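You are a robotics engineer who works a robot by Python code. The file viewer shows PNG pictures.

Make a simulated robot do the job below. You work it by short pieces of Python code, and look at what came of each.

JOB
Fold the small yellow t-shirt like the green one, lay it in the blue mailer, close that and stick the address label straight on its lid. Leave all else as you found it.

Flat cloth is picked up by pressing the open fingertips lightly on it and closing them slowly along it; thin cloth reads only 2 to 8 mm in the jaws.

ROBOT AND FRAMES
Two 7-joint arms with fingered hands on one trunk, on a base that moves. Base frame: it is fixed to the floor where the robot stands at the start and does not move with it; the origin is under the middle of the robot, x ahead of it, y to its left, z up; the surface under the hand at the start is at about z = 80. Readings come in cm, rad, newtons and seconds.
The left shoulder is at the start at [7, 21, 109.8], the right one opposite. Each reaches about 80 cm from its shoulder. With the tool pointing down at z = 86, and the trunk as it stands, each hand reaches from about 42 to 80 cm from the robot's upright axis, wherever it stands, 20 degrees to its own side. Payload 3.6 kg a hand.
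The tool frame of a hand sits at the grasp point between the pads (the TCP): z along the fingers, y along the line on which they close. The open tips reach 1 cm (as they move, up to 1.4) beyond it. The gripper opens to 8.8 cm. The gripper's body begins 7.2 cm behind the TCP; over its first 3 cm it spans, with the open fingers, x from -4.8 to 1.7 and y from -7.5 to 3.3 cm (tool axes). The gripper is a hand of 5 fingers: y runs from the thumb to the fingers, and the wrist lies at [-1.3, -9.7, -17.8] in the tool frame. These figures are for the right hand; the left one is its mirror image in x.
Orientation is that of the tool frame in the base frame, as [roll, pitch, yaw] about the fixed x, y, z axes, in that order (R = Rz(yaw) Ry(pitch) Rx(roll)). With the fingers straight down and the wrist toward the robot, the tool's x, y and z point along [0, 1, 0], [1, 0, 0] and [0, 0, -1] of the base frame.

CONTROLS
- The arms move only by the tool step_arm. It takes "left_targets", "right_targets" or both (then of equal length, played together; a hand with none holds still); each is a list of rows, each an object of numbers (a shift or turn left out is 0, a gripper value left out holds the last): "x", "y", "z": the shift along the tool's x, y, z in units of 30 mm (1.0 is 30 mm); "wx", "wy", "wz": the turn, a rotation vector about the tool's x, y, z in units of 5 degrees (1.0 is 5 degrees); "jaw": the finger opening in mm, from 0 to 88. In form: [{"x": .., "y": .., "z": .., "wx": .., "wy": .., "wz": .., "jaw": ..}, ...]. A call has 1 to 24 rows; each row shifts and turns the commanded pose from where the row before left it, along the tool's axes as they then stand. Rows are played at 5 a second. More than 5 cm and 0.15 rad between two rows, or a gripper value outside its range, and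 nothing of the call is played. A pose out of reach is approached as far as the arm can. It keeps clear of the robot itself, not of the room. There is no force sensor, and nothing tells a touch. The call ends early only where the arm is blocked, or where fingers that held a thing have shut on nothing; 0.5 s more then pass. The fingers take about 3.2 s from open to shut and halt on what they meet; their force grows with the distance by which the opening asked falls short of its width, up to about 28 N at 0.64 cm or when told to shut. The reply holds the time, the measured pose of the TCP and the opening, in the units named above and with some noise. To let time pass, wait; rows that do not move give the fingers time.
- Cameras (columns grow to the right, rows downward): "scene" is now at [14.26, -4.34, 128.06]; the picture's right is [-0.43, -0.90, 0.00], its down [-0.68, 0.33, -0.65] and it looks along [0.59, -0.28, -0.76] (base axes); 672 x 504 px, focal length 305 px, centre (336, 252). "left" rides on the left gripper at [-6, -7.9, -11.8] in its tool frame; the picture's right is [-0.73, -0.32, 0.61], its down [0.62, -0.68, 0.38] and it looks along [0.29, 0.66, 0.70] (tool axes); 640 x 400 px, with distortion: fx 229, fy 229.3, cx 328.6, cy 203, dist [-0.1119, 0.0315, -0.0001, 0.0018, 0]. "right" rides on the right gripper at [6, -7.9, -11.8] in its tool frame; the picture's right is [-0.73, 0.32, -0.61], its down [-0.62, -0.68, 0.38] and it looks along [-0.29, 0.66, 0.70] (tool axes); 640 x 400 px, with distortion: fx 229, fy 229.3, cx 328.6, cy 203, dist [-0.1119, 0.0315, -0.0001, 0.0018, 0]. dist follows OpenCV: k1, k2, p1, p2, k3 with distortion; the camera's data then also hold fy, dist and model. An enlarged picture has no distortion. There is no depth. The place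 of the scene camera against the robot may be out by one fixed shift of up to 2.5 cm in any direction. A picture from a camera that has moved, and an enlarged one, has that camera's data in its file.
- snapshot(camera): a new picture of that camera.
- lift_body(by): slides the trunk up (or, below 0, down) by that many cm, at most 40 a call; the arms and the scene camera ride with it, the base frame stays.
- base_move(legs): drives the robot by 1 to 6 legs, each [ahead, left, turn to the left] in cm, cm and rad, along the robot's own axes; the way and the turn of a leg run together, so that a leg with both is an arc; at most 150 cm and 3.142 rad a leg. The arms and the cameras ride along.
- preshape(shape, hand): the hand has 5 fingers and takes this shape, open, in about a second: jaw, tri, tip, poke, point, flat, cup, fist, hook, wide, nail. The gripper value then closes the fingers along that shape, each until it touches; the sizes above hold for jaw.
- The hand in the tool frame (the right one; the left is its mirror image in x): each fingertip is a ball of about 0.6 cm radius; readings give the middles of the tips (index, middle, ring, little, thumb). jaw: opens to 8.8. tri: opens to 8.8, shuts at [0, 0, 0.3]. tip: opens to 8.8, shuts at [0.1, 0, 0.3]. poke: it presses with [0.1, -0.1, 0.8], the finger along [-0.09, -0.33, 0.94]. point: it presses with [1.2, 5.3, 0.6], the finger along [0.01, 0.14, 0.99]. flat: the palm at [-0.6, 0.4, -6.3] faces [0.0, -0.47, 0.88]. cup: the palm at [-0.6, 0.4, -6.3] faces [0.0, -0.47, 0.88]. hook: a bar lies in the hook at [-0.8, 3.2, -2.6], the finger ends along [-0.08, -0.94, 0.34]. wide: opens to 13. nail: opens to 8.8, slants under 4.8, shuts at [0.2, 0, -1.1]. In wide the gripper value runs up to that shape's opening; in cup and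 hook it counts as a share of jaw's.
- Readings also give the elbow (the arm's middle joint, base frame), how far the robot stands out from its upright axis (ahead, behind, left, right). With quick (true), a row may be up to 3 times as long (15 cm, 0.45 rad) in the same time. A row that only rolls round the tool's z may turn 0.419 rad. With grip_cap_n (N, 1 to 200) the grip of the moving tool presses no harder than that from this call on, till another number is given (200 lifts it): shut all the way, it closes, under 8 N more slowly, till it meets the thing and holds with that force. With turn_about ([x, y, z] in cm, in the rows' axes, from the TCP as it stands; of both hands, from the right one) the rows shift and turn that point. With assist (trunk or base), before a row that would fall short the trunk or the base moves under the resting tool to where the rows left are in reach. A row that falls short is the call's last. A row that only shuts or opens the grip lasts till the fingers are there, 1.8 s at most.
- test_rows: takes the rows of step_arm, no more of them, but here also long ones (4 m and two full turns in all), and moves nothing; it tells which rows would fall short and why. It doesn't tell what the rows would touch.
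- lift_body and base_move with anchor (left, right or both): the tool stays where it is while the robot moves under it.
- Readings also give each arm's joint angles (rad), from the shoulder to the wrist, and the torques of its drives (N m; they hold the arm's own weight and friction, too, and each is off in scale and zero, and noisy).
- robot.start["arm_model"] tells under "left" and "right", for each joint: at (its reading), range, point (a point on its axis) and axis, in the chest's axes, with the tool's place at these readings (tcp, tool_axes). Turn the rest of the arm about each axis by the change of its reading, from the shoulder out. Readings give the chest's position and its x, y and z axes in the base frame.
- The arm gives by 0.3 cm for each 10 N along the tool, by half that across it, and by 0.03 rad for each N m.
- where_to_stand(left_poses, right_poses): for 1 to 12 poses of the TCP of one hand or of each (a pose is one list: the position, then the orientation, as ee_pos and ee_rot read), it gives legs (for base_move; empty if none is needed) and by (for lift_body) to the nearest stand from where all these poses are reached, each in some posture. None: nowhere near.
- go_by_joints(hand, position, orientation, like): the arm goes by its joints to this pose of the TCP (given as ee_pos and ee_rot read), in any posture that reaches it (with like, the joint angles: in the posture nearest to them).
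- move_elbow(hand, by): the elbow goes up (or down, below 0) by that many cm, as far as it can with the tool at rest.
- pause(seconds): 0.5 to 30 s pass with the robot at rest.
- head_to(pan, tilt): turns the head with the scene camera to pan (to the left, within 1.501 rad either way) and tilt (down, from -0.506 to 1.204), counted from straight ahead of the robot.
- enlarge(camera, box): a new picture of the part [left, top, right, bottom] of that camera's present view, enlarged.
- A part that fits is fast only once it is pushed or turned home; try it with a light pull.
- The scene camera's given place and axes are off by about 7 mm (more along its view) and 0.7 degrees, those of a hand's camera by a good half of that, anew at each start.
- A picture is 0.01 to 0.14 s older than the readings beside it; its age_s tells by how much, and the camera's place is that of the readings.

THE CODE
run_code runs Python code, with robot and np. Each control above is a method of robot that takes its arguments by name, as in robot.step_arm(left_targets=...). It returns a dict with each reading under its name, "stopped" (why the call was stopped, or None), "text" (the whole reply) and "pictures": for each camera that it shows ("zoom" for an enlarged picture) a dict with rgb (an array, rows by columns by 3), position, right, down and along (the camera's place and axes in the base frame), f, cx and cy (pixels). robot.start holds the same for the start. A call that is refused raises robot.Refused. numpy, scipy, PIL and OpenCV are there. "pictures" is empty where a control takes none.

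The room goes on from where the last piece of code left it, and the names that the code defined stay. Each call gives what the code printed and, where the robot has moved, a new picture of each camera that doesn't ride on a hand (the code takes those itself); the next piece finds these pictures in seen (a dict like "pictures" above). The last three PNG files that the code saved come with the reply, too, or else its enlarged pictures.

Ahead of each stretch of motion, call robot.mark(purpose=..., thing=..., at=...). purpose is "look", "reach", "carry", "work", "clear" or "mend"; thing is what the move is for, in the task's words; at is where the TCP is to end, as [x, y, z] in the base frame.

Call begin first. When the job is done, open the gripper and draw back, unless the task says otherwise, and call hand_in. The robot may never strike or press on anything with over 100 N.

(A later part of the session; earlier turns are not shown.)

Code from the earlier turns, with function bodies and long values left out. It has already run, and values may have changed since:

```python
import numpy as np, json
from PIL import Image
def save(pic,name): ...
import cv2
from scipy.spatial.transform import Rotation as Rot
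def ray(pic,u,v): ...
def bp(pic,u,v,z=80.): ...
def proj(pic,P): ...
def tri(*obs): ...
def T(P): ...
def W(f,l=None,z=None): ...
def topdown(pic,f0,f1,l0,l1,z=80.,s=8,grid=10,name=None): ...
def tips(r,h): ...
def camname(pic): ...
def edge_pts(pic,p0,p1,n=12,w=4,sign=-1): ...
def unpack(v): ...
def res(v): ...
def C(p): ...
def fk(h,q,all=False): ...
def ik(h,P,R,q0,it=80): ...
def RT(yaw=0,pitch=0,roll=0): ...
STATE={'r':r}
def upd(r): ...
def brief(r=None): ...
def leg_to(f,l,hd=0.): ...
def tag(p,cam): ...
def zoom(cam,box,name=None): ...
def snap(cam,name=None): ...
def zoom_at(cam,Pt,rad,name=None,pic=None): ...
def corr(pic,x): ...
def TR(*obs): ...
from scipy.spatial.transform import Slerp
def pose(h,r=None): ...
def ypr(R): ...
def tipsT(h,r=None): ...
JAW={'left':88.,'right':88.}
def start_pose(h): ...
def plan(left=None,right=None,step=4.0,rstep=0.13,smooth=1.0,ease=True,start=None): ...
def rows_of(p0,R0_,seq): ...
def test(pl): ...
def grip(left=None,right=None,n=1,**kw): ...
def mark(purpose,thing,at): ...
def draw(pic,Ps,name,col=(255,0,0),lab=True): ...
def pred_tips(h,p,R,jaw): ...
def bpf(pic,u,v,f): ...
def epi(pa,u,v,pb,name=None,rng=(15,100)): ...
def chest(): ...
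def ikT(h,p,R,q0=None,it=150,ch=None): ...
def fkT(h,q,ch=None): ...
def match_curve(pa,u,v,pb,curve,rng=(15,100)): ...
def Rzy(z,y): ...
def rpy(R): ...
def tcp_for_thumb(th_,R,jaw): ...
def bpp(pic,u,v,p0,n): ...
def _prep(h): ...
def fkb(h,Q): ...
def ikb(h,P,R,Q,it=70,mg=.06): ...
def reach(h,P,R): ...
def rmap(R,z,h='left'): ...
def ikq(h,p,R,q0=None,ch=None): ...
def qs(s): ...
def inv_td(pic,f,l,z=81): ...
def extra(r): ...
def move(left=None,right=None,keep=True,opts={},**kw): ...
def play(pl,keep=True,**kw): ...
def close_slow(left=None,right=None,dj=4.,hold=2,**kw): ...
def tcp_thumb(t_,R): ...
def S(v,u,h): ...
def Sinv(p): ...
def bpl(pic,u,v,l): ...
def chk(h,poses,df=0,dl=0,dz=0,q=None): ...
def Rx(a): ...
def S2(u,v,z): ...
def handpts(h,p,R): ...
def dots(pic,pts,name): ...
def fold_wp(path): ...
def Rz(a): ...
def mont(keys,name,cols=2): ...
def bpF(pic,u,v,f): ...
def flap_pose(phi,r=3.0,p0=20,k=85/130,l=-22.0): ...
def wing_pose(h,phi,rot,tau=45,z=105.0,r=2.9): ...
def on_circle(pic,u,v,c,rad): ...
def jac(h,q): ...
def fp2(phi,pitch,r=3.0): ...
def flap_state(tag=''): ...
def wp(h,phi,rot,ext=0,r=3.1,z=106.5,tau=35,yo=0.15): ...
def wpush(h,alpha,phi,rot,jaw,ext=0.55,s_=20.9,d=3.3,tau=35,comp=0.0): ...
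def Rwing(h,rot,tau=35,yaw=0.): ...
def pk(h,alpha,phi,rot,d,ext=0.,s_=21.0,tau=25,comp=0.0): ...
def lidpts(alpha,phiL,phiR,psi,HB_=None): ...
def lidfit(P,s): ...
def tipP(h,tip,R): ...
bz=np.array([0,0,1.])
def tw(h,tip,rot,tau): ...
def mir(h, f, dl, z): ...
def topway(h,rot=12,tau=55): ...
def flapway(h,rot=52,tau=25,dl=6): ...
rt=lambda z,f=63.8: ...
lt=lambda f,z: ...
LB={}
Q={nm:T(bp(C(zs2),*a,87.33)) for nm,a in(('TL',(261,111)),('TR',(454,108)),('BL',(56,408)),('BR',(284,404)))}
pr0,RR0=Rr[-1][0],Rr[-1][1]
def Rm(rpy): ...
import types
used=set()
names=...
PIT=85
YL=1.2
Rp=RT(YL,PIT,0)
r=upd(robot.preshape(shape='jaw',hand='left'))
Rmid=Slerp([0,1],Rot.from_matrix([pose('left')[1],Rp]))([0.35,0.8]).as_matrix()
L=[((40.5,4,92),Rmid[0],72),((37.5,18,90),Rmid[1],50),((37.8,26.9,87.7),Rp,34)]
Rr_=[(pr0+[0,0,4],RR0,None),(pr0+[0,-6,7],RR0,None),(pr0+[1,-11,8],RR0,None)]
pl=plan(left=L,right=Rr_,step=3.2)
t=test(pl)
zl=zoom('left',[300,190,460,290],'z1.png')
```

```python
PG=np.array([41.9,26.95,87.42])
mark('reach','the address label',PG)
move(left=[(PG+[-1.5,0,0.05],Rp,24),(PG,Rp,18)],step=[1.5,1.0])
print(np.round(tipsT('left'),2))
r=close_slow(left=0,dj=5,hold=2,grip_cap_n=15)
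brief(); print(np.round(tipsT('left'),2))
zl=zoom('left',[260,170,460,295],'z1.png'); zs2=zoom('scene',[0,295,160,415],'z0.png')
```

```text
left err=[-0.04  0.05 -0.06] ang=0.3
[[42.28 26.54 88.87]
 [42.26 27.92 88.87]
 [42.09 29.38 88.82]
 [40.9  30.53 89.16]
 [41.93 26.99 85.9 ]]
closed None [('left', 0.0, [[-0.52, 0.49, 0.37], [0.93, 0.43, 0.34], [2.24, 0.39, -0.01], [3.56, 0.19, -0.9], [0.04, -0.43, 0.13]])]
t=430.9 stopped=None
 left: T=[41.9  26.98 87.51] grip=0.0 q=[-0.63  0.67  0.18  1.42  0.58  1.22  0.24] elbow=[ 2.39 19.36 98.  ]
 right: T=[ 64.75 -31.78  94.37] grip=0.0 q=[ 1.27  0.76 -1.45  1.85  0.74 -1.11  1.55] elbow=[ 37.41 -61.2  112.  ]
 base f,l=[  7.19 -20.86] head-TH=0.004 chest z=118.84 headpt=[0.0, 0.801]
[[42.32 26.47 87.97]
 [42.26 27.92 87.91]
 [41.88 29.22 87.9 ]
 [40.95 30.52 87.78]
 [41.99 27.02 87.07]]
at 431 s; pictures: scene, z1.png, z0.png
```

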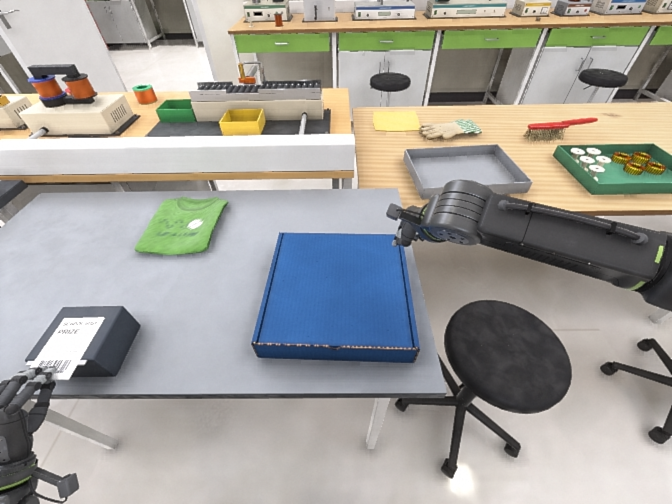

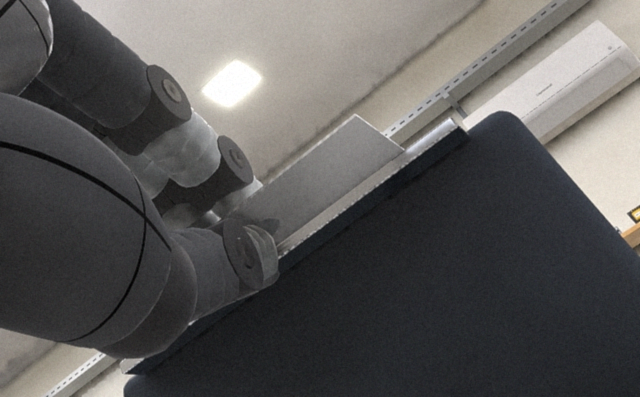

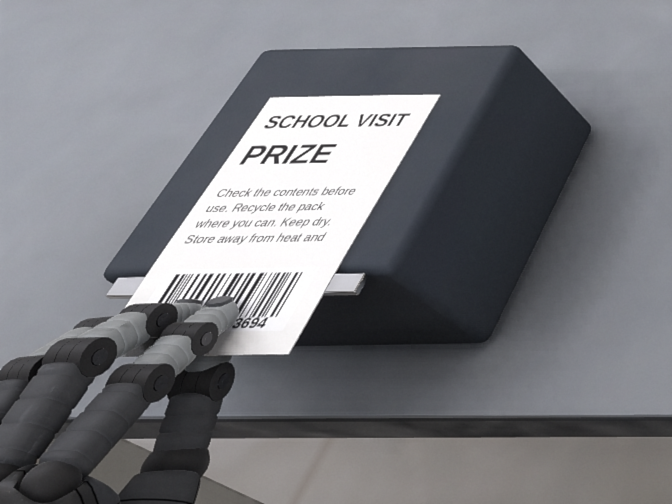

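```python
def peelwp(th,pit): 
    t_=np.radians(th); return (PG+np.array([10.3*(1-np.cos(t_)),0.2*(1-np.cos(t_)),10.3*np.sin(t_)]),RT(YL,pit,0),None)
L=[peelwp(6,PIT-7),peelwp(12,PIT-14),peelwp(18,PIT-20)]
mark('work','the address label',L[-1][0])
move(left=L,step=0.5,rstep=0.06)
brief(); print(np.round(tipsT('left'),2), STATE['r']['left_fingertips'])
zl=zoom('left',[260,170,480,310],'z1.png'); zs2=zoom('scene',[0,285,160,405],'z0.png')
zr=zoom_at('right',(47,27,88),12,'z2.png')
```

```text
left err=[-0.06  0.01 -0.07] ang=0.3
t=432.9 stopped=None
 left: T=[42.35 26.97 90.53] grip=0.0 q=[-0.97  0.75  0.43  1.82  0.71  0.72  0.17] elbow=[ -2.21  21.84 104.5 ]
 right: T=[ 64.75 -31.74  94.38] grip=0.0 q=[ 1.27  0.76 -1.45  1.85  0.74 -1.11  1.55] elbow=[ 37.41 -61.2  112.  ]
 base f,l=[  7.19 -20.87] head-TH=0.004 chest z=118.83 headpt=[0.0, 0.801]
[[42.86 26.58 90.7 ]
 [42.82 27.91 90.78]
 [42.22 29.15 90.67]
 [41.34 30.4  91.04]
 [42.28 27.01 90.09]] [[-0.4, 0.37, 0.39], [0.93, 0.43, 0.34], [2.18, 0.09, -0.14], [3.45, 0.07, -1.07], [0.04, -0.43, 0.13]]
at 433 s; pictures: scene, z1.png, z0.png, z2.png
```

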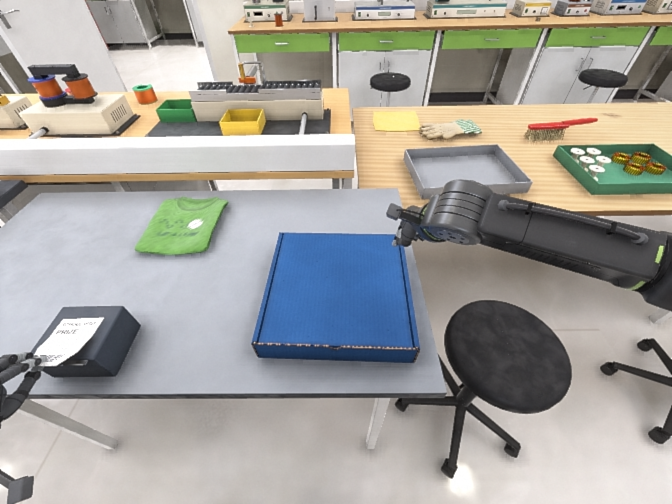

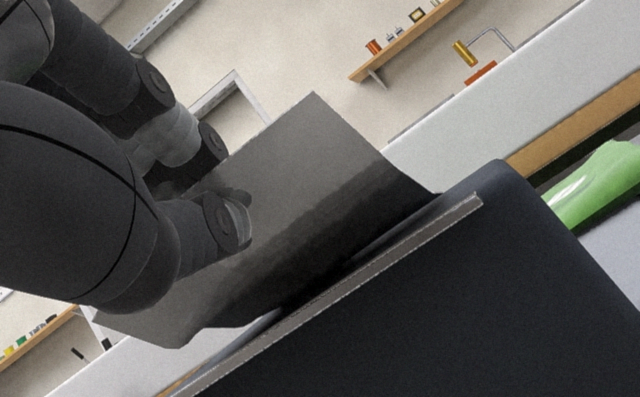

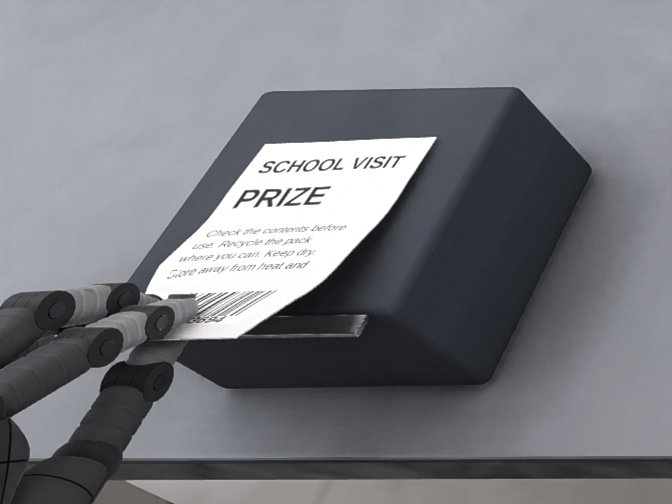

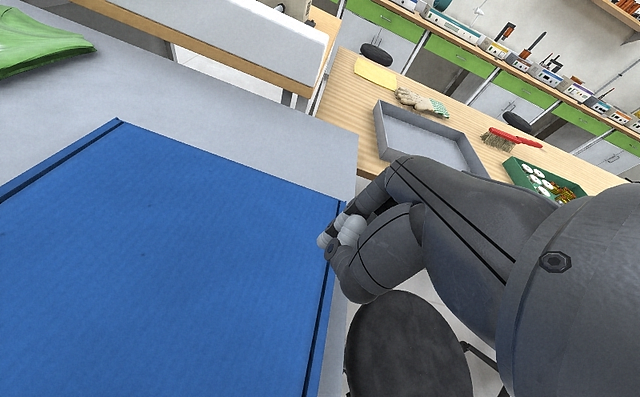

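```python
L=[peelwp(28,62),peelwp(38,60),(PG+[2.8,0,8.6],RT(YL,60,0),None),(PG+[3.2,0,11],RT(YL,60,0),None)]
pl=plan(left=L,step=[0.6,0.6,0.6,0.9],rstep=0.06); t=test(pl)
if 'every row is in reach' in t['text']:
    mark('work','the address label',L[-1][0]); play(pl)
brief(); print(np.round(tipsT('left'),2), STATE['r']['left_fingertips'])
pl_=snap('left'); ps=snap('scene')
zl=zoom('left',[260,170,540,345],'z1.png'); zs2=zoom('scene',[0,250,180,385],'z0.png')
```

```text
every row is in reach
left fingertips at the last pose, as now bent (base frame): [[52.7, 4.6, 98.5], [53.1, 5.8, 98.6], [53.2, 7.2, 98.5], [52.9, 8.7, 99.0], [52.2, 5.2, 98.0]]
 left err=[-0.06  0.02 -0.1 ] ang=0.4
t=436.1 stopped=None
 left: T=[45.04 26.97 98.32] grip=0.0 q=[-1.05  0.76  0.71  2.06  0.77  0.36  0.24] elbow=[ -3.04  22.44 106.6 ]
 right: T=[ 64.75 -31.72  94.38] grip=0.0 q=[ 1.27  0.76 -1.45  1.85  0.74 -1.11  1.55] elbow=[ 37.41 -61.2  112.  ]
 base f,l=[  7.19 -20.87] head-TH=0.004 chest z=118.83 headpt=[0.0, 0.801]
[[45.6  26.29 98.43]
 [45.48 27.95 98.55]
 [44.93 29.15 98.46]
 [44.09 30.4  98.9 ]
 [44.94 27.01 97.88]] [[-0.69, 0.36, 0.42], [0.97, 0.43, 0.28], [2.18, 0.09, -0.14], [3.45, 0.07, -1.07], [0.04, -0.43, 0.13]]
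at 436 s; pictures: scene, z1.png, z0.png
```

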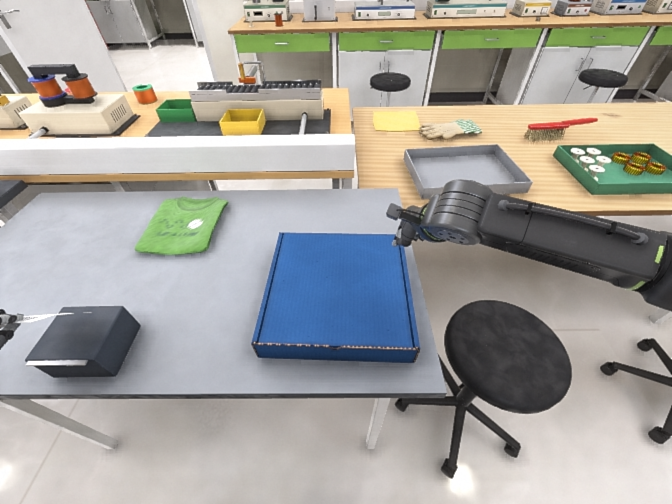

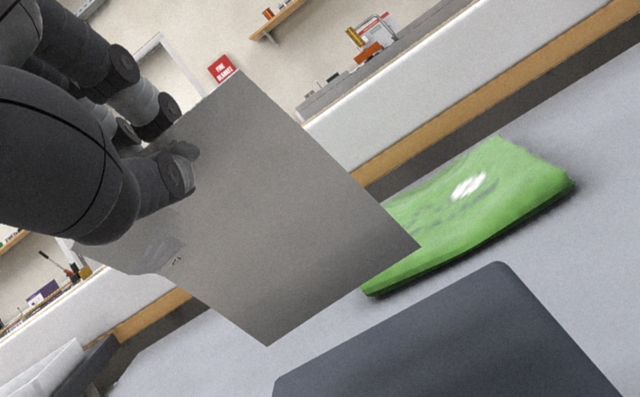

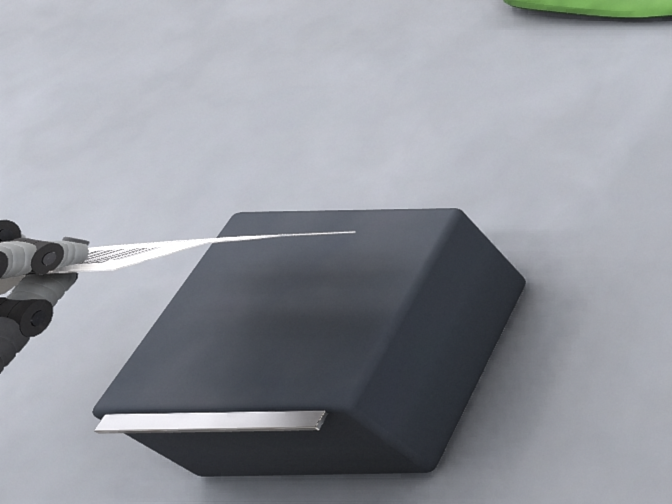

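```python
pH,RH=pose('left')
FRc=TR((zs2,356,232),(zl,421,247)); NRc=TR((zs2,115,270),(zl,239,69)); print(FRc,NRc)
FLc=match_curve(zl,267,346,zs2,[(60,258),(356,232)],(8,30)); print(FLc)
for P_ in(FRc[0],NRc[0],FLc[0]): print(np.round(RH.T@(P_-pH),2))
zs=zoom('scene',[236,220,436,370],'z0.png')
big=cv2.resize(np.asarray(zs['rgb']).astype(np.uint8),None,fx=2,fy=2,interpolation=cv2.INTER_CUBIC); Image.fromarray(big).save('z0b.png')
```

```text
(array([51.78, 23.2 , 90.36]), [0.05, 0.05]) (array([44.5 , 23.19, 99.08]), [0.03, 0.03])
(array([51.09, 30.6 , 90.23]), array([196.62, 246.  ]), np.float64(1.0))
[-3.88 -3.62  9.74]
[-3.77  0.35 -0.9 ]
[ 3.54 -3.99  9.31]
at 436 s; pictures: z0.png, z0b.png
```

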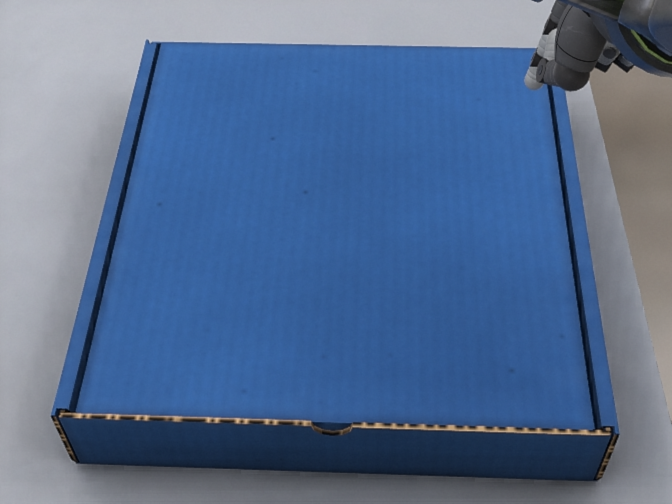

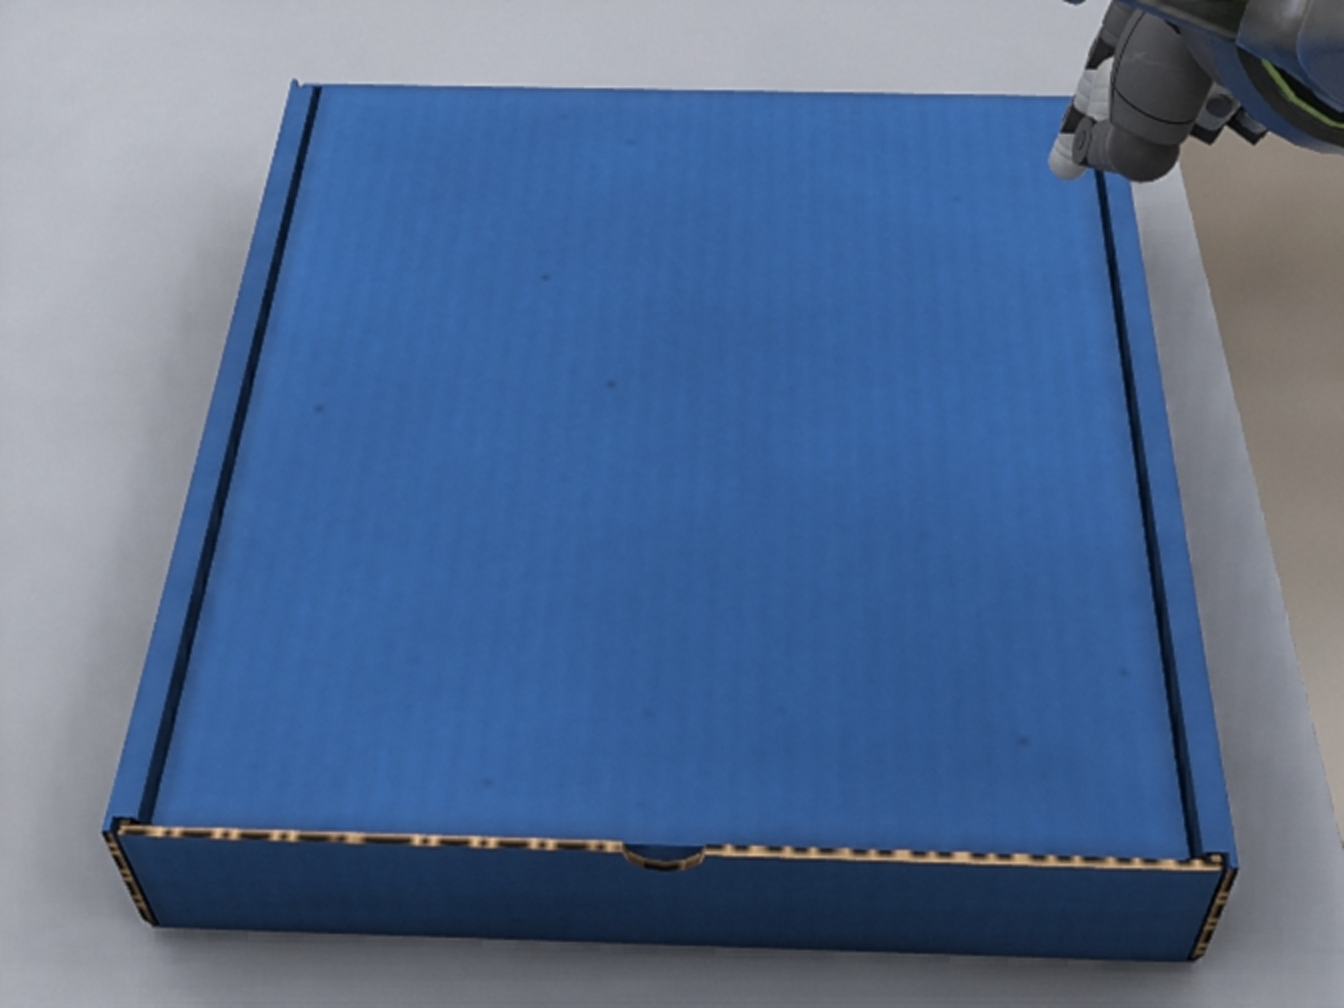

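```python
g=lambda u,v: T(bp(C(zs),u/2,v/2,85.95))
l1,l2,r1,r2=g(321,88),g(152,822),g(1098,172),g(1188,856); f1,f2=g(170,827),g(1170,856); b1,b2=g(330,85),g(1060,97)
ang=lambda a,b: np.degrees(np.arctan2((a-b)[1],(a-b)[0]))
print(l1,l2,r1,r2,ang(l1,l2),ang(r1,r2),ang(f1,f2)-90,ang(b1,b2)-90)
YB=np.mean([ang(l1,l2),ang(r1,r2),ang(f1,f2)-90,ang(b1,b2)-90]); yw=np.radians(YB)
bf=np.array([np.cos(yw),np.sin(yw),0]); bl=np.array([-np.sin(yw),np.cos(yw),0])
cf=np.mean([x@bf for x in(f1,f2,b1,b2)]); cl=np.mean([x@bl for x in(l1,l2,r1,r2)]); LC=cf*bf+cl*bl+[0,0,86.0]; print(YB,LC)
EDGE=np.array([-0.05,-3.7,9.65])   # far edge centre in the tool frame
FE=LC+5.72*bf
Rl=RT(YB,68,0); PH=FE+[0,0,1.8]-Rl@EDGE; print(PH)
L=[((47,20,98.6),RT(0.5,63,0),None),((57,-10,97),RT(YB,67,0),None),(PH+[-0.6,1.5,0.5],Rl,None),(PH,Rl,None)]
pl=plan(left=L,step=[2.2,3.2,2.4,1.0]); t=test(pl)
chk('left',[x[:2] for x in L]+[(FE-9.25*bf+[0,0,2.8],RT(YB,58,0))])
if 'every row is in reach' in t['text']:
    mark('carry','the address label',PH); play(pl); brief(); print(STATE['r']['left_fingertips'])
    ps=snap('scene'); zs2=zoom('scene',[266,235,406,340],'z0.png'); pl_=snap('left'); zl=zoom('left',[260,170,540,345],'z1.png'); pr_=snap('right','r0.png')
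```

```text
[76.97 -6.91 85.95] [48.14 -6.02 85.95] [ 72.36 -34.49  85.95] [ 47.13 -33.42  85.95] -1.7590618894528014 -2.445070480207381 -1.85548200425373 -2.0498286627922653
-2.0273607591765446 [ 62.1  -20.24  86.  ]
[ 60.26 -20.13  94.85]
every row is in reach
left fingertips at the last pose, as now bent (base frame): [[46.3, -44.8, 95.0], [47.0, -43.2, 95.0], [47.1, -41.9, 94.9], [46.9, -40.3, 95.2], [46.1, -43.9, 94.3]]
left [47.  20.  98.6] e 0.0 q [-0.83  0.6   0.55  2.2   0.76  0.19  0.03] el [ -2.31  18.58 100.45]
left [ 57 -10  97] e 0.0 q [-0.29 -0.22 -0.15  2.13  0.27 -0.05 -0.52] el [ 8.2  -7.04 89.41]
left [ 59.7 -18.6  95.3] e 0.0 q [-0.2  -0.34 -0.29  1.88  0.6   0.14 -1.02] el [ 11.02 -11.06  90.24]
left [ 60.3 -20.1  94.8] e 0.0 q [-0.17 -0.34 -0.32  1.82  0.68  0.19 -1.1 ] el [ 11.89 -11.13  90.19]
left [ 58.6 -20.1  88.8] e 0.0 q [-0.24 -0.34 -0.31  1.79  1.12  0.17 -1.53] el [ 10.01 -11.11  90.38]
 left err=[-0.04 -0.04 -0.05] ang=0.2
t=442.1 stopped=None
 left: T=[ 60.22 -20.16  94.8 ] grip=0.0 q=[ 0.13  0.17 -0.8   1.83 -1.5  -0.78  1.51] elbow=[20.11  3.05 88.7 ]
 right: T=[ 64.75 -31.87  94.36] grip=0.0 q=[ 1.27  0.77 -1.44  1.86  0.74 -1.11  1.56] elbow=[ 37.41 -61.2  112.  ]
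 base f,l=[  7.19 -20.87] head-TH=0.004 chest z=118.78 headpt=[0.0, 0.801]
[[-0.56, 0.45, 0.29], [0.66, 0.17, 0.18], [2.18, 0.09, -0.14], [3.45, 0.07, -1.07], [-0.2, -0.53, 0.27]]
at 442 s; pictures: scene, z0.png, z1.png, r0.png
```

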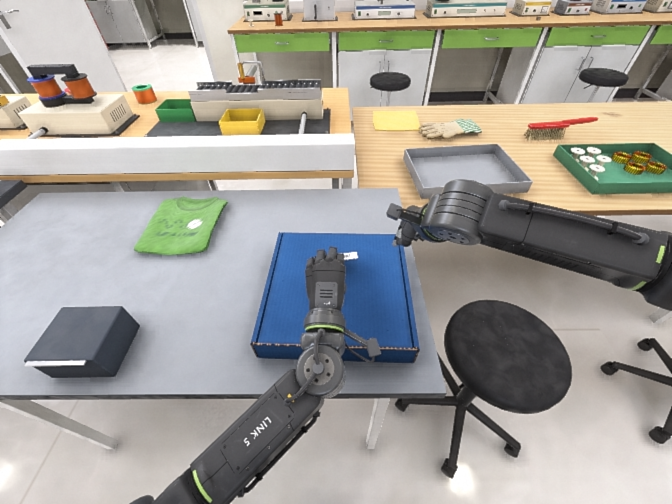

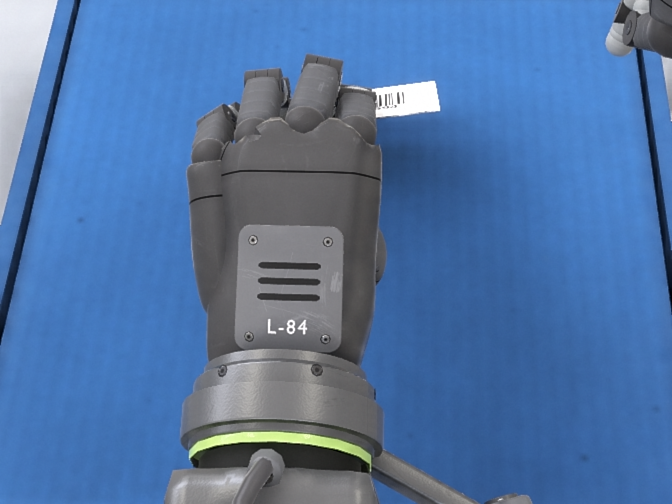

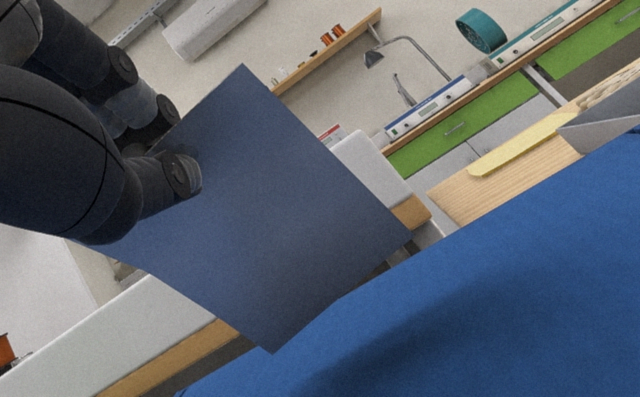

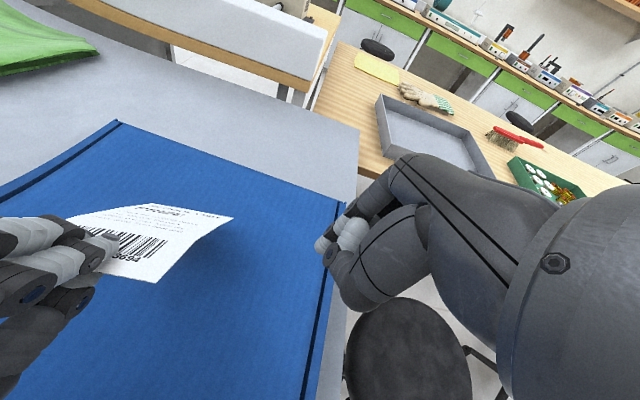

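```python
zr=zoom('right',[50,185,250,310],'z2.png'); print(zr['rgb'].shape)
```

```text
(397, 640, 3)
at 442 s; pictures: z2.png
```

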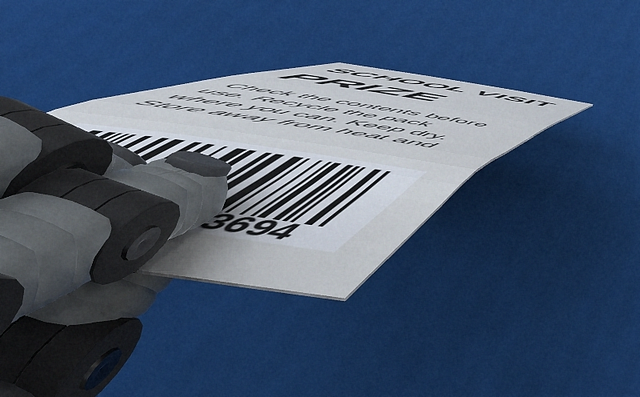

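```python
cFR=TR((zr,593,104),(zl,413,234)); cFL=TR((zr,337,63),(zl,273,353)); cNR=TR((zr,346,300),(zl,243,63),(zs2,440,110))
print(cFR,cFL,cNR)
e_t=cFL[0]-cFR[0]; e_l=cFR[0]-cNR[0]; print(e_t,np.linalg.norm(e_t),e_l,np.linalg.norm(e_l),np.degrees(np.arccos(e_t@e_l/np.linalg.norm(e_t)/np.linalg.norm(e_l))))
print('far edge yaw',ang(cFL[0],cFR[0])-90,'roll',np.degrees(np.arcsin(e_t[2]/np.linalg.norm(e_t))),' long edge yaw',ang(cFR[0],cNR[0]),'slope',np.degrees(np.arcsin(e_l[2]/np.linalg.norm(e_l))))
pH,RH=pose('left')
for P_ in(cFR[0],cFL[0],cNR[0]): print(np.round(RH.T@(P_-pH),2))
```

```text
(array([ 68.22, -24.3 ,  88.26]), [0.01, 0.01]) (array([ 67.61, -16.79,  87.29]), [0.08, 0.08]) (array([ 59.67, -24.04,  95.64]), [0.04, 0.01, 0.03])
[-0.6   7.51 -0.97] 7.598119137287795 [ 8.55 -0.26 -7.38] 11.291890919801046 89.97889342389267
far edge yaw 4.6026066106733055 roll -7.326617553627836  long edge yaw -1.7384130510956715 slope -40.7880800399203
[-3.88 -3.    9.99]
[ 3.6  -4.24  9.56]
[-3.89  0.63 -0.7 ]
at 442 s; pictures: none, as the robot has not moved
```

```python
def labframe(cFR,cFL,cNR):
    pH,RH=pose('left'); t_=cFL-cFR; u_=cFR-cNR; u_=u_/np.linalg.norm(u_); t_=t_-u_*(t_@u_); t_/=np.linalg.norm(t_)
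    return RH.T@np.c_[u_,t_,np.cross(u_,t_)], RH.T@((cFR+cFL)/2-pH)
RLab,EDGE=labframe(cFR[0],cFL[0],cNR[0]); print(EDGE)
def Rlab(slope):
    s_=np.radians(slope); u_=np.cos(s_)*bf-np.sin(s_)*bz; return np.c_[u_,bl,np.cross(u_,bl)]@RLab.T
def hover(slope,hh): R=Rlab(slope); return (FE+[0,0,hh]-R@EDGE,R,None)
RP=RT(70,19,0)
def rp(df,dl,z): return (tipP('right',LC*[1,1,0]+df*bf+dl*bl+[0,0,z],RP),RP,None)
R0r=pose('right')[1]; Rh=Slerp([0,1],Rot.from_matrix([R0r,RP]))([0.5]).as_matrix()[0]
L=[hover(42,1.3),hover(43,0.6)]
Rr_=[(np.array([66.5,-30,93.5]),Rh,None),rp(5.2,-5.5,92)]
L2=[hover(43,0.0),(FE-9.55*bf+[0,0,2.9],Rlab(53),None),(FE-9.55*bf+[0,0,2.9],Rlab(53),None)]
R2=[rp(5,-3,91),rp(4.8,0,89),rp(4.5,0,86.5)]
t=test(plan(left=L+L2,right=Rr_+R2))
chk('right',[x[:2] for x in Rr_+R2+[rp(-5,3,86.5),rp(5,3,86.5),rp(-5,-3,86.5)]])
for a,b in zip(L+L2,Rr_+R2):
    A=handpts('left',a[0],a[1]);B=handpts('right',b[0],b[1]); print(np.round(a[0],1),np.round(np.linalg.norm(A[:,None]-B[None],axis=2).min(),1))
```

```text
[-0.14 -3.62  9.77]
every row is in reach
left fingertips at the last pose, as now bent (base frame): [[44.3, -43.8, 89.0], [44.9, -42.6, 89.0], [45.5, -41.2, 89.2], [45.5, -39.7, 89.9], [44.0, -43.0, 88.3]]
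right fingertips at the last pose, as now bent (base frame): [[51.6, -46.7, 86.6], [51.2, -48.5, 90.4], [51.7, -49.8, 90.9], [52.3, -50.7, 91.4], [50.4, -47.5, 89.9]]
right [ 66.5 -30.   93.5] e 0.0 q [ 1.37  0.78 -1.64  1.67  1.11 -0.5   0.68] el [ 37.4  -61.61 113.87]
right [ 67.2 -26.   92.3] e 0.0 q [ 1.25  0.61 -1.47  1.32  2.07 -0.65 -0.92] el [ 39.73 -57.11 110.71]
right [ 67.1 -23.5  91.3] e 0.0 q [ 1.25  0.55 -1.49  1.3   2.04 -0.61 -0.89] el [ 40.45 -55.56 110.29]
right [ 67.  -20.4  89.3] e 0.0 q [ 1.22  0.47 -1.51  1.24  2.01 -0.56 -0.87] el [ 41.17 -53.25 109.27]
right [ 66.7 -20.4  86.8] e 0.0 q [ 1.17  0.45 -1.5   1.21  2.02 -0.54 -0.94] el [ 40.8  -52.76 107.79]
right [ 57.3 -17.1  86.8] e 0.0 q [ 1.41  0.53 -1.95  1.66  1.44 -0.15 -0.07] el [ 41.52 -55.01 113.32]
right [ 67.3 -17.5  86.8] e 0.0 q [ 1.19  0.36 -1.52  1.13  2.02 -0.53 -0.91] el [ 41.73 -50.15 107.84]
right [ 57.1 -23.1  86.8] e 0.0 q [ 1.29  0.72 -1.79  1.72  1.75 -0.27 -0.53] el [ 37.98 -60.05 111.38]
[ 60.3 -20.1  94.5] 9.6
[ 60.4 -20.1  93.9] 6.8
[ 60.4 -20.1  93.3] 6.1
[ 58.3 -20.1  88.9] 7.2
[ 58.3 -20.1  88.9] 6.6
at 442 s; pictures: scene
```

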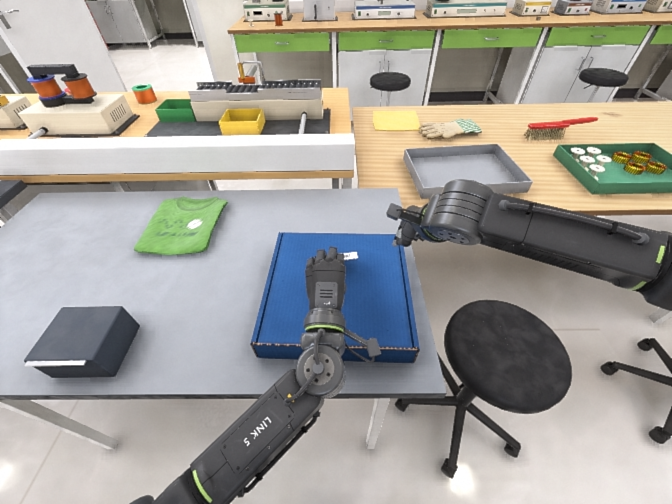

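```python
RP=RT(65,13,0); Rh=Slerp([0,1],Rot.from_matrix([R0r,RP]))([0.5]).as_matrix()[0]
L=[hover(42,1.3),hover(43,0.6)]
Rr_=[(np.array([66.5,-30.5,93.5]),Rh,None),rp(5.4,-7,91.5)]
pl=plan(left=L,right=Rr_,step=2.5,rstep=0.13); t=test(pl)
if 'every row is in reach' in t['text']:
    mark('carry','the address label',L[-1][0]); play(pl); brief(); print(STATE['r']['left_fingertips'])
    zl=zoom('left',[260,170,540,345],'z1.png'); pr_=snap('right','r0.png'); zr=zoom_at('right',(64.5,-20.3,89.5),6.5,'z2.png',pr_)
```

```text
every row is in reach
left fingertips at the last pose, as now bent (base frame): [[46.2, -44.6, 94.1], [46.8, -43.5, 94.1], [47.3, -42.0, 94.3], [47.3, -40.5, 94.9], [46.1, -44.0, 93.4]]
right fingertips at the last pose, as now bent (base frame): [[49.2, -53.3, 91.6], [48.9, -54.8, 95.5], [49.4, -56.1, 96.1], [49.9, -57.0, 96.6], [48.2, -53.7, 95.0]]
 left err=[ 0.04  0.02 -0.06] ang=0.1
 right err=[-0.05  0.09  0.04] ang=0.3
t=445.0 stopped=None
 left: T=[ 60.45 -20.07  93.87] grip=0.0 q=[ 0.15  0.26 -0.8   1.87 -1.36 -0.65  1.37] elbow=[20.63  5.72 89.3 ]
 right: T=[ 67.33 -27.36  91.81] grip=0.0 q=[ 1.29  0.63 -1.5   1.39  1.84 -0.65 -0.63] elbow=[ 39.68 -57.81 111.6 ]
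 base f,l=[  7.19 -20.87] head-TH=0.004 chest z=118.82 headpt=[0.0, 0.801]
[[-0.56, 0.45, 0.29], [0.66, 0.17, 0.18], [2.18, 0.09, -0.14], [3.45, 0.07, -1.07], [-0.2, -0.53, 0.27]]
at 445 s; pictures: scene, z1.png, r0.png, z2.png
```

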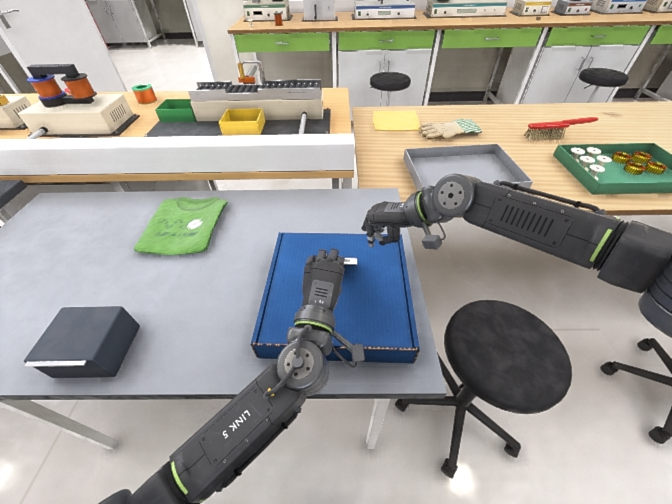

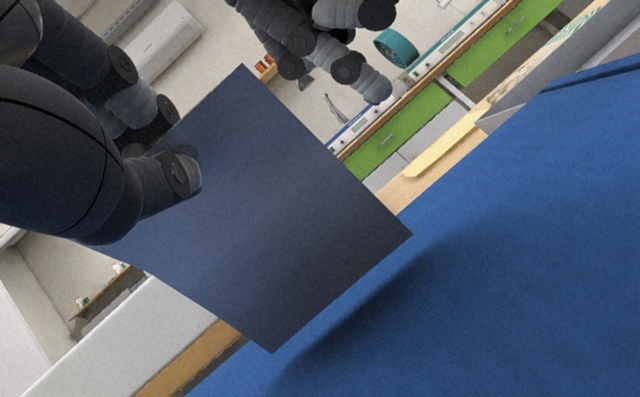

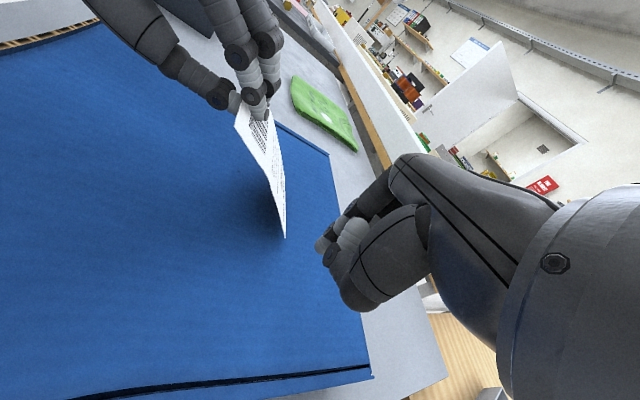

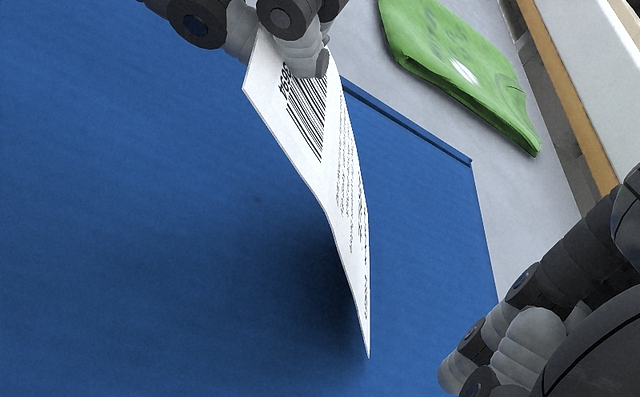

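```python
cFR=TR((zr,369,358),(zl,413,234)); cFL=TR((zr,368,212),(zl,273,353)); cNR=TR((zr,242,89),(zl,243,63))
print(cFR,cFL,cNR, FE)
e_t=cFL[0]-cFR[0]; e_l=cFR[0]-cNR[0]
print('far edge yaw',ang(cFL[0],cFR[0])-90,'roll',np.degrees(np.arcsin(e_t[2]/np.linalg.norm(e_t))),' long edge yaw',ang(cFR[0],cNR[0]),'slope',np.degrees(np.arcsin(e_l[2]/np.linalg.norm(e_l))),YB)
```

```text
(array([ 67.55, -24.18,  86.62]), [0.06, 0.06]) (array([ 67.7 , -16.7 ,  86.67]), [0.16, 0.16]) (array([ 59.38, -23.89,  94.28]), [0.09, 0.09]) [ 67.82 -20.45  86.  ]
far edge yaw -1.1834662425244318 roll 0.3838243298773358  long edge yaw -2.0228722187416075 slope -43.13767184619108 -2.0273607591765446
at 445 s; pictures: none, as the robot has not moved
```

```python
RLab,EDGE=labframe(cFR[0],cFL[0],cNR[0]); print(EDGE,np.round(RLab.T@EDGE,2))
EL=RLab.T@EDGE; Lfree=EL[0]
def bow(t0,t1):
    uu=np.linspace(0,1,101); th=np.radians(t1+(t0-t1)*uu**2); x=Lfree*np.cos(th).mean(); h_=Lfree*np.sin(th).mean()
    R=Rlab(t0); F=R@RLab
    return (FE-x*bf+h_*bz-EL[1]*F[:,1]-EL[2]*F[:,2],R,None)
L=[bow(43,43),bow(45,30),bow(48,17),bow(51,6),bow(53,0),bow(53,0),bow(53,0)]
Rr_=[rp(5.4,-6.5,91.3),rp(5.3,-5,90.8),rp(5.1,-3,90),rp(4.9,-1,89),rp(4.7,0,88),rp(4.6,0,87),rp(4.6,0,86.45)]
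for x in L: print(np.round(x[0],2))
pl=plan(left=L,right=Rr_,step=[0.6,1.0,1.2,1.2,1.0,0.8,0.35]); t=test(pl)
if 'every row is in reach' in t['text']:
    mark('work','the address label',L[-1][0]); play(pl); brief(); print(STATE['r']['left_fingertips'],np.round(tipsT('right')[0],2))
    zl=zoom('left',[260,150,580,350],'z1.png'); pr_=snap('right','r0.png'); zr=zoom_at('right',(63,-20.3,87),6.5,'z2.png',pr_)
```

```text
[-0.16 -3.62  9.52] [10.18 -0.12 -0.36]
[ 60.63 -20.07  93.2 ]
[ 59.77 -20.04  92.08]
[ 59.17 -20.02  90.86]
[ 58.87 -20.01  89.77]
[ 58.78 -20.01  89.18]
[ 58.78 -20.01  89.18]
[ 58.78 -20.01  89.18]
every row is in reach
left fingertips at the last pose, as now bent (base frame): [[44.7, -43.9, 89.3], [45.3, -42.7, 89.3], [45.9, -41.3, 89.5], [45.9, -39.9, 90.2], [44.5, -43.2, 88.6]]
right fingertips at the last pose, as now bent (base frame): [[51.7, -46.8, 86.5], [51.4, -48.3, 90.4], [51.9, -49.6, 91.0], [52.4, -50.5, 91.5], [50.7, -47.3, 89.9]]
 left err=[-0.05  0.01 -0.12] ang=0.3
 right err=[0.01 0.07 0.16] ang=0.4
t=448.7 stopped=None
 left: T=[ 58.73 -20.    89.06] grip=0.0 q=[ 0.1   0.26 -0.8   1.87 -1.17 -0.67  1.24] elbow=[18.98  5.94 89.  ]
 right: T=[ 66.84 -20.35  86.88] grip=0.0 q=[ 1.23  0.45 -1.57  1.28  1.74 -0.53 -0.54] elbow=[ 41.46 -52.66 109.3 ]
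 base f,l=[  7.19 -20.87] head-TH=0.004 chest z=118.79 headpt=[0.0, 0.801]
[[-0.67, 0.47, 0.44], [0.98, 0.29, 0.24], [2.18, 0.09, -0.14], [3.45, 0.07, -1.07], [-0.2, -0.53, 0.27]] [ 66.7  -20.25  86.58]
at 449 s; pictures: scene, z1.png, r0.png, z2.png
```

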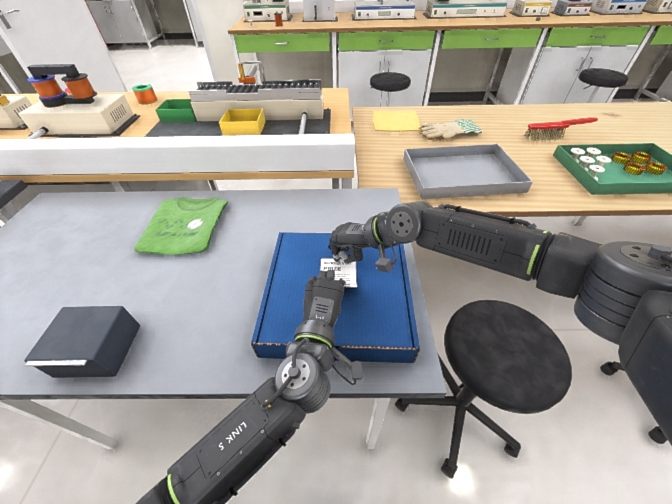

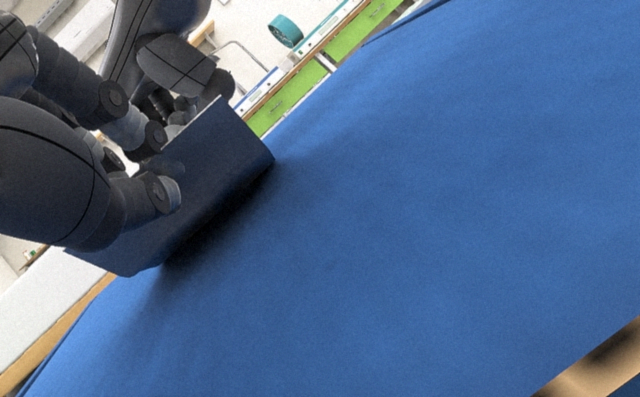

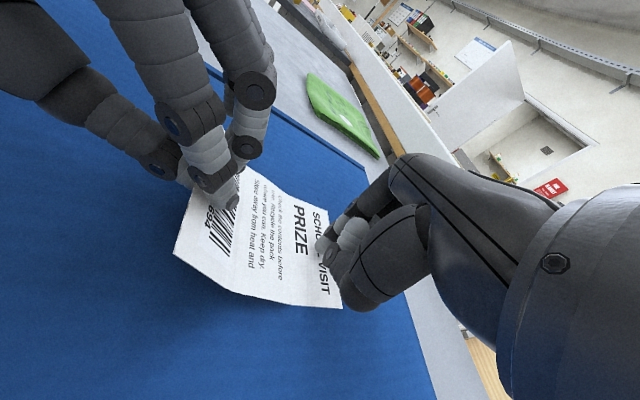

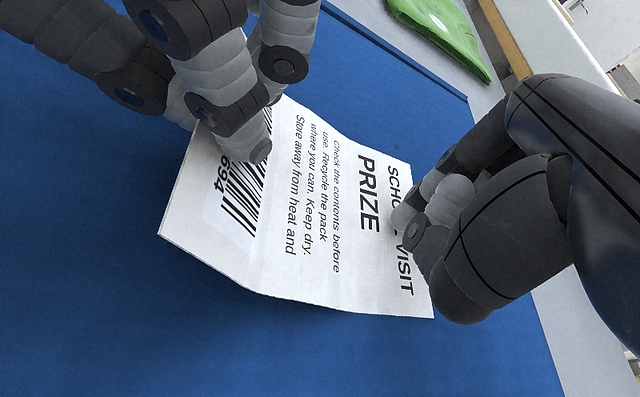

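```python
a=T(bp(C(zr),410,164,86.0)); b=T(bp(C(zr),434,318,86.0)); c_=T(bp(C(zr),352,313,86.0)); print(a,b,c_,ang(a,b)-90,ang(b,c_),YB,(a+b)/2,FE)
zs2=zoom('scene',[286,230,386,305],'z0.png')
```

```text
[ 68.38 -16.31  86.  ] [ 68.17 -24.    86.  ] [ 64.25 -23.99  86.  ] -1.5258749983769917 -0.2533981155858369 -2.0273607591765446 [ 68.27 -20.16  86.  ] [ 67.82 -20.45  86.  ]
at 449 s; pictures: z0.png
```

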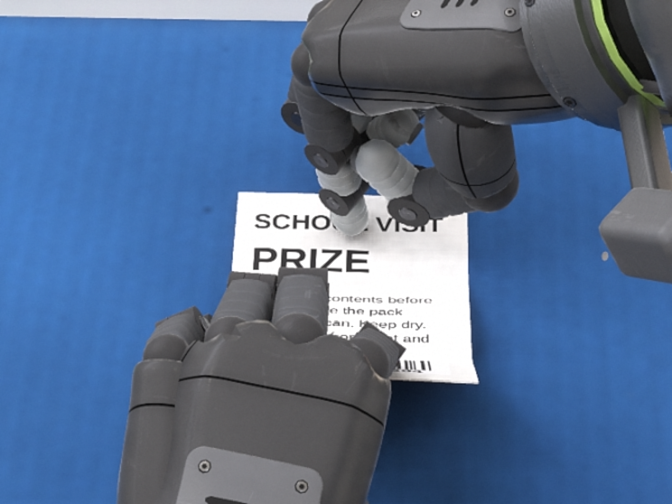

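```python
pB,RB,_=L[-1]
L=[(pB,RB,0),(pB+[-0.1,0,0.0],RB,16),(pB+[-1.6,0,-0.1],RB,22),(pB+[-4.5,0,0.4],RB,26),(pB+[-10,5,4.5],RB,32),(pB+[-14,16,8],RT(YB,50,0),40)]
Rr_=[rp(4.6,0,86.25)]*6
pl=plan(left=L[2:],right=Rr_[2:],step=[0.6,1.2,2.5,3.2]); t=test(pl)
if 'every row is in reach' in t['text']:
    mark('work','the address label',Rr_[0][0]); move(right=Rr_[:1],step=0.3)
    mark('clear','the address label',L[-1][0])
    grip(left=16,n=2)
    move(left=L[2:4],step=[0.6,1.2]); brief(); print(np.round(tipsT('left'),2),np.round(tipsT('right')[0],2))
    zl=zoom('left',[260,150,580,350],'z1.png'); pr_=snap('right','r0.png'); zr=zoom_at('right',(61,-20.3,87),7.5,'z2.png',pr_)
```

```text
left hand would fall short: row 12, 13, 14 (row 12: joint 4 at its end (1 is at the shoulder); short by 0.6 cm and 0.017 rad; the last pose is in reach with the trunk moved by 5.0 cm; with assist the robot looks for a place from which the rows are in reach)
left fingertips at the last pose, as now bent (base frame): [[39.0, -23.6, 97.2], [39.6, -21.9, 97.2], [39.9, -20.7, 97.3], [39.8, -19.2, 98.0], [38.6, -22.8, 96.7]]
right fingertips at the last pose, as now bent (base frame): [[51.7, -46.7, 86.1], [51.4, -48.3, 90.1], [51.9, -49.6, 90.7], [52.4, -50.5, 91.2], [50.7, -47.2, 89.6]]
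at 449 s; pictures: scene
```

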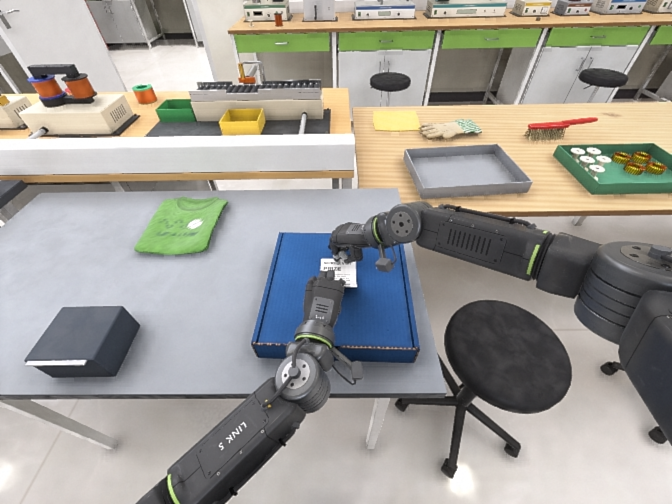

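```python
L=[(pB+[-1.6,0,-0.1],RB,22),(pB+[-4.5,0,0.4],RB,26),(pB+[-8,5,3.5],RB,32),(pB+[-9,24,8],RT(YB,50,0),40)]
t=test(plan(left=L,step=[0.6,1.2,2.5,3.2]))
if 'every row is in reach' in t['text']:
    mark('work','the address label',Rr_[0][0]); move(right=Rr_[:1],step=0.3)
    mark('clear','the address label',L[1][0])
    grip(left=16,n=1)
    move(left=L[:2],step=[0.6,1.2]); brief(); print(np.round(tipsT('left'),2),np.round(tipsT('right')[0],2))
    zl=zoom('left',[260,150,580,350],'z1.png'); pr_=snap('right','r0.png'); zr=zoom_at('right',(61,-20.3,87),7.5,'z2.png',pr_)
```

```text
every row is in reach
left fingertips at the last pose, as now bent (base frame): [[47.0, -18.5, 97.3], [47.5, -16.8, 97.2], [47.8, -15.6, 97.3], [47.7, -14.1, 98.0], [46.5, -17.7, 96.7]]
 right err=[0.02 0.11 0.35] ang=0.5
grip 1.85 0.0 None
 left err=[ 0.05  0.09 -0.11] ang=0.4
t=454.2 stopped=None
 left: T=[ 54.34 -19.92  89.47] grip=2.54 q=[-0.01  0.29 -0.83  2.   -1.23 -0.71  1.22] elbow=[15.69  6.83 88.8 ]
 right: T=[ 66.89 -20.21  86.83] grip=0.0 q=[ 1.23  0.44 -1.57  1.27  1.74 -0.53 -0.54] elbow=[ 41.51 -52.53 109.2 ]
 base f,l=[  7.19 -20.86] head-TH=0.004 chest z=118.79 headpt=[0.0, 0.801]
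[[ 55.47 -20.79  90.8 ]
 [ 55.81 -19.43  90.99]
 [ 55.81 -17.96  91.36]
 [ 55.18 -16.81  92.2 ]
 [ 53.52 -19.53  87.73]] [ 66.38 -20.56  86.69]
at 454 s; pictures: scene, z1.png, r0.png, z2.png
```

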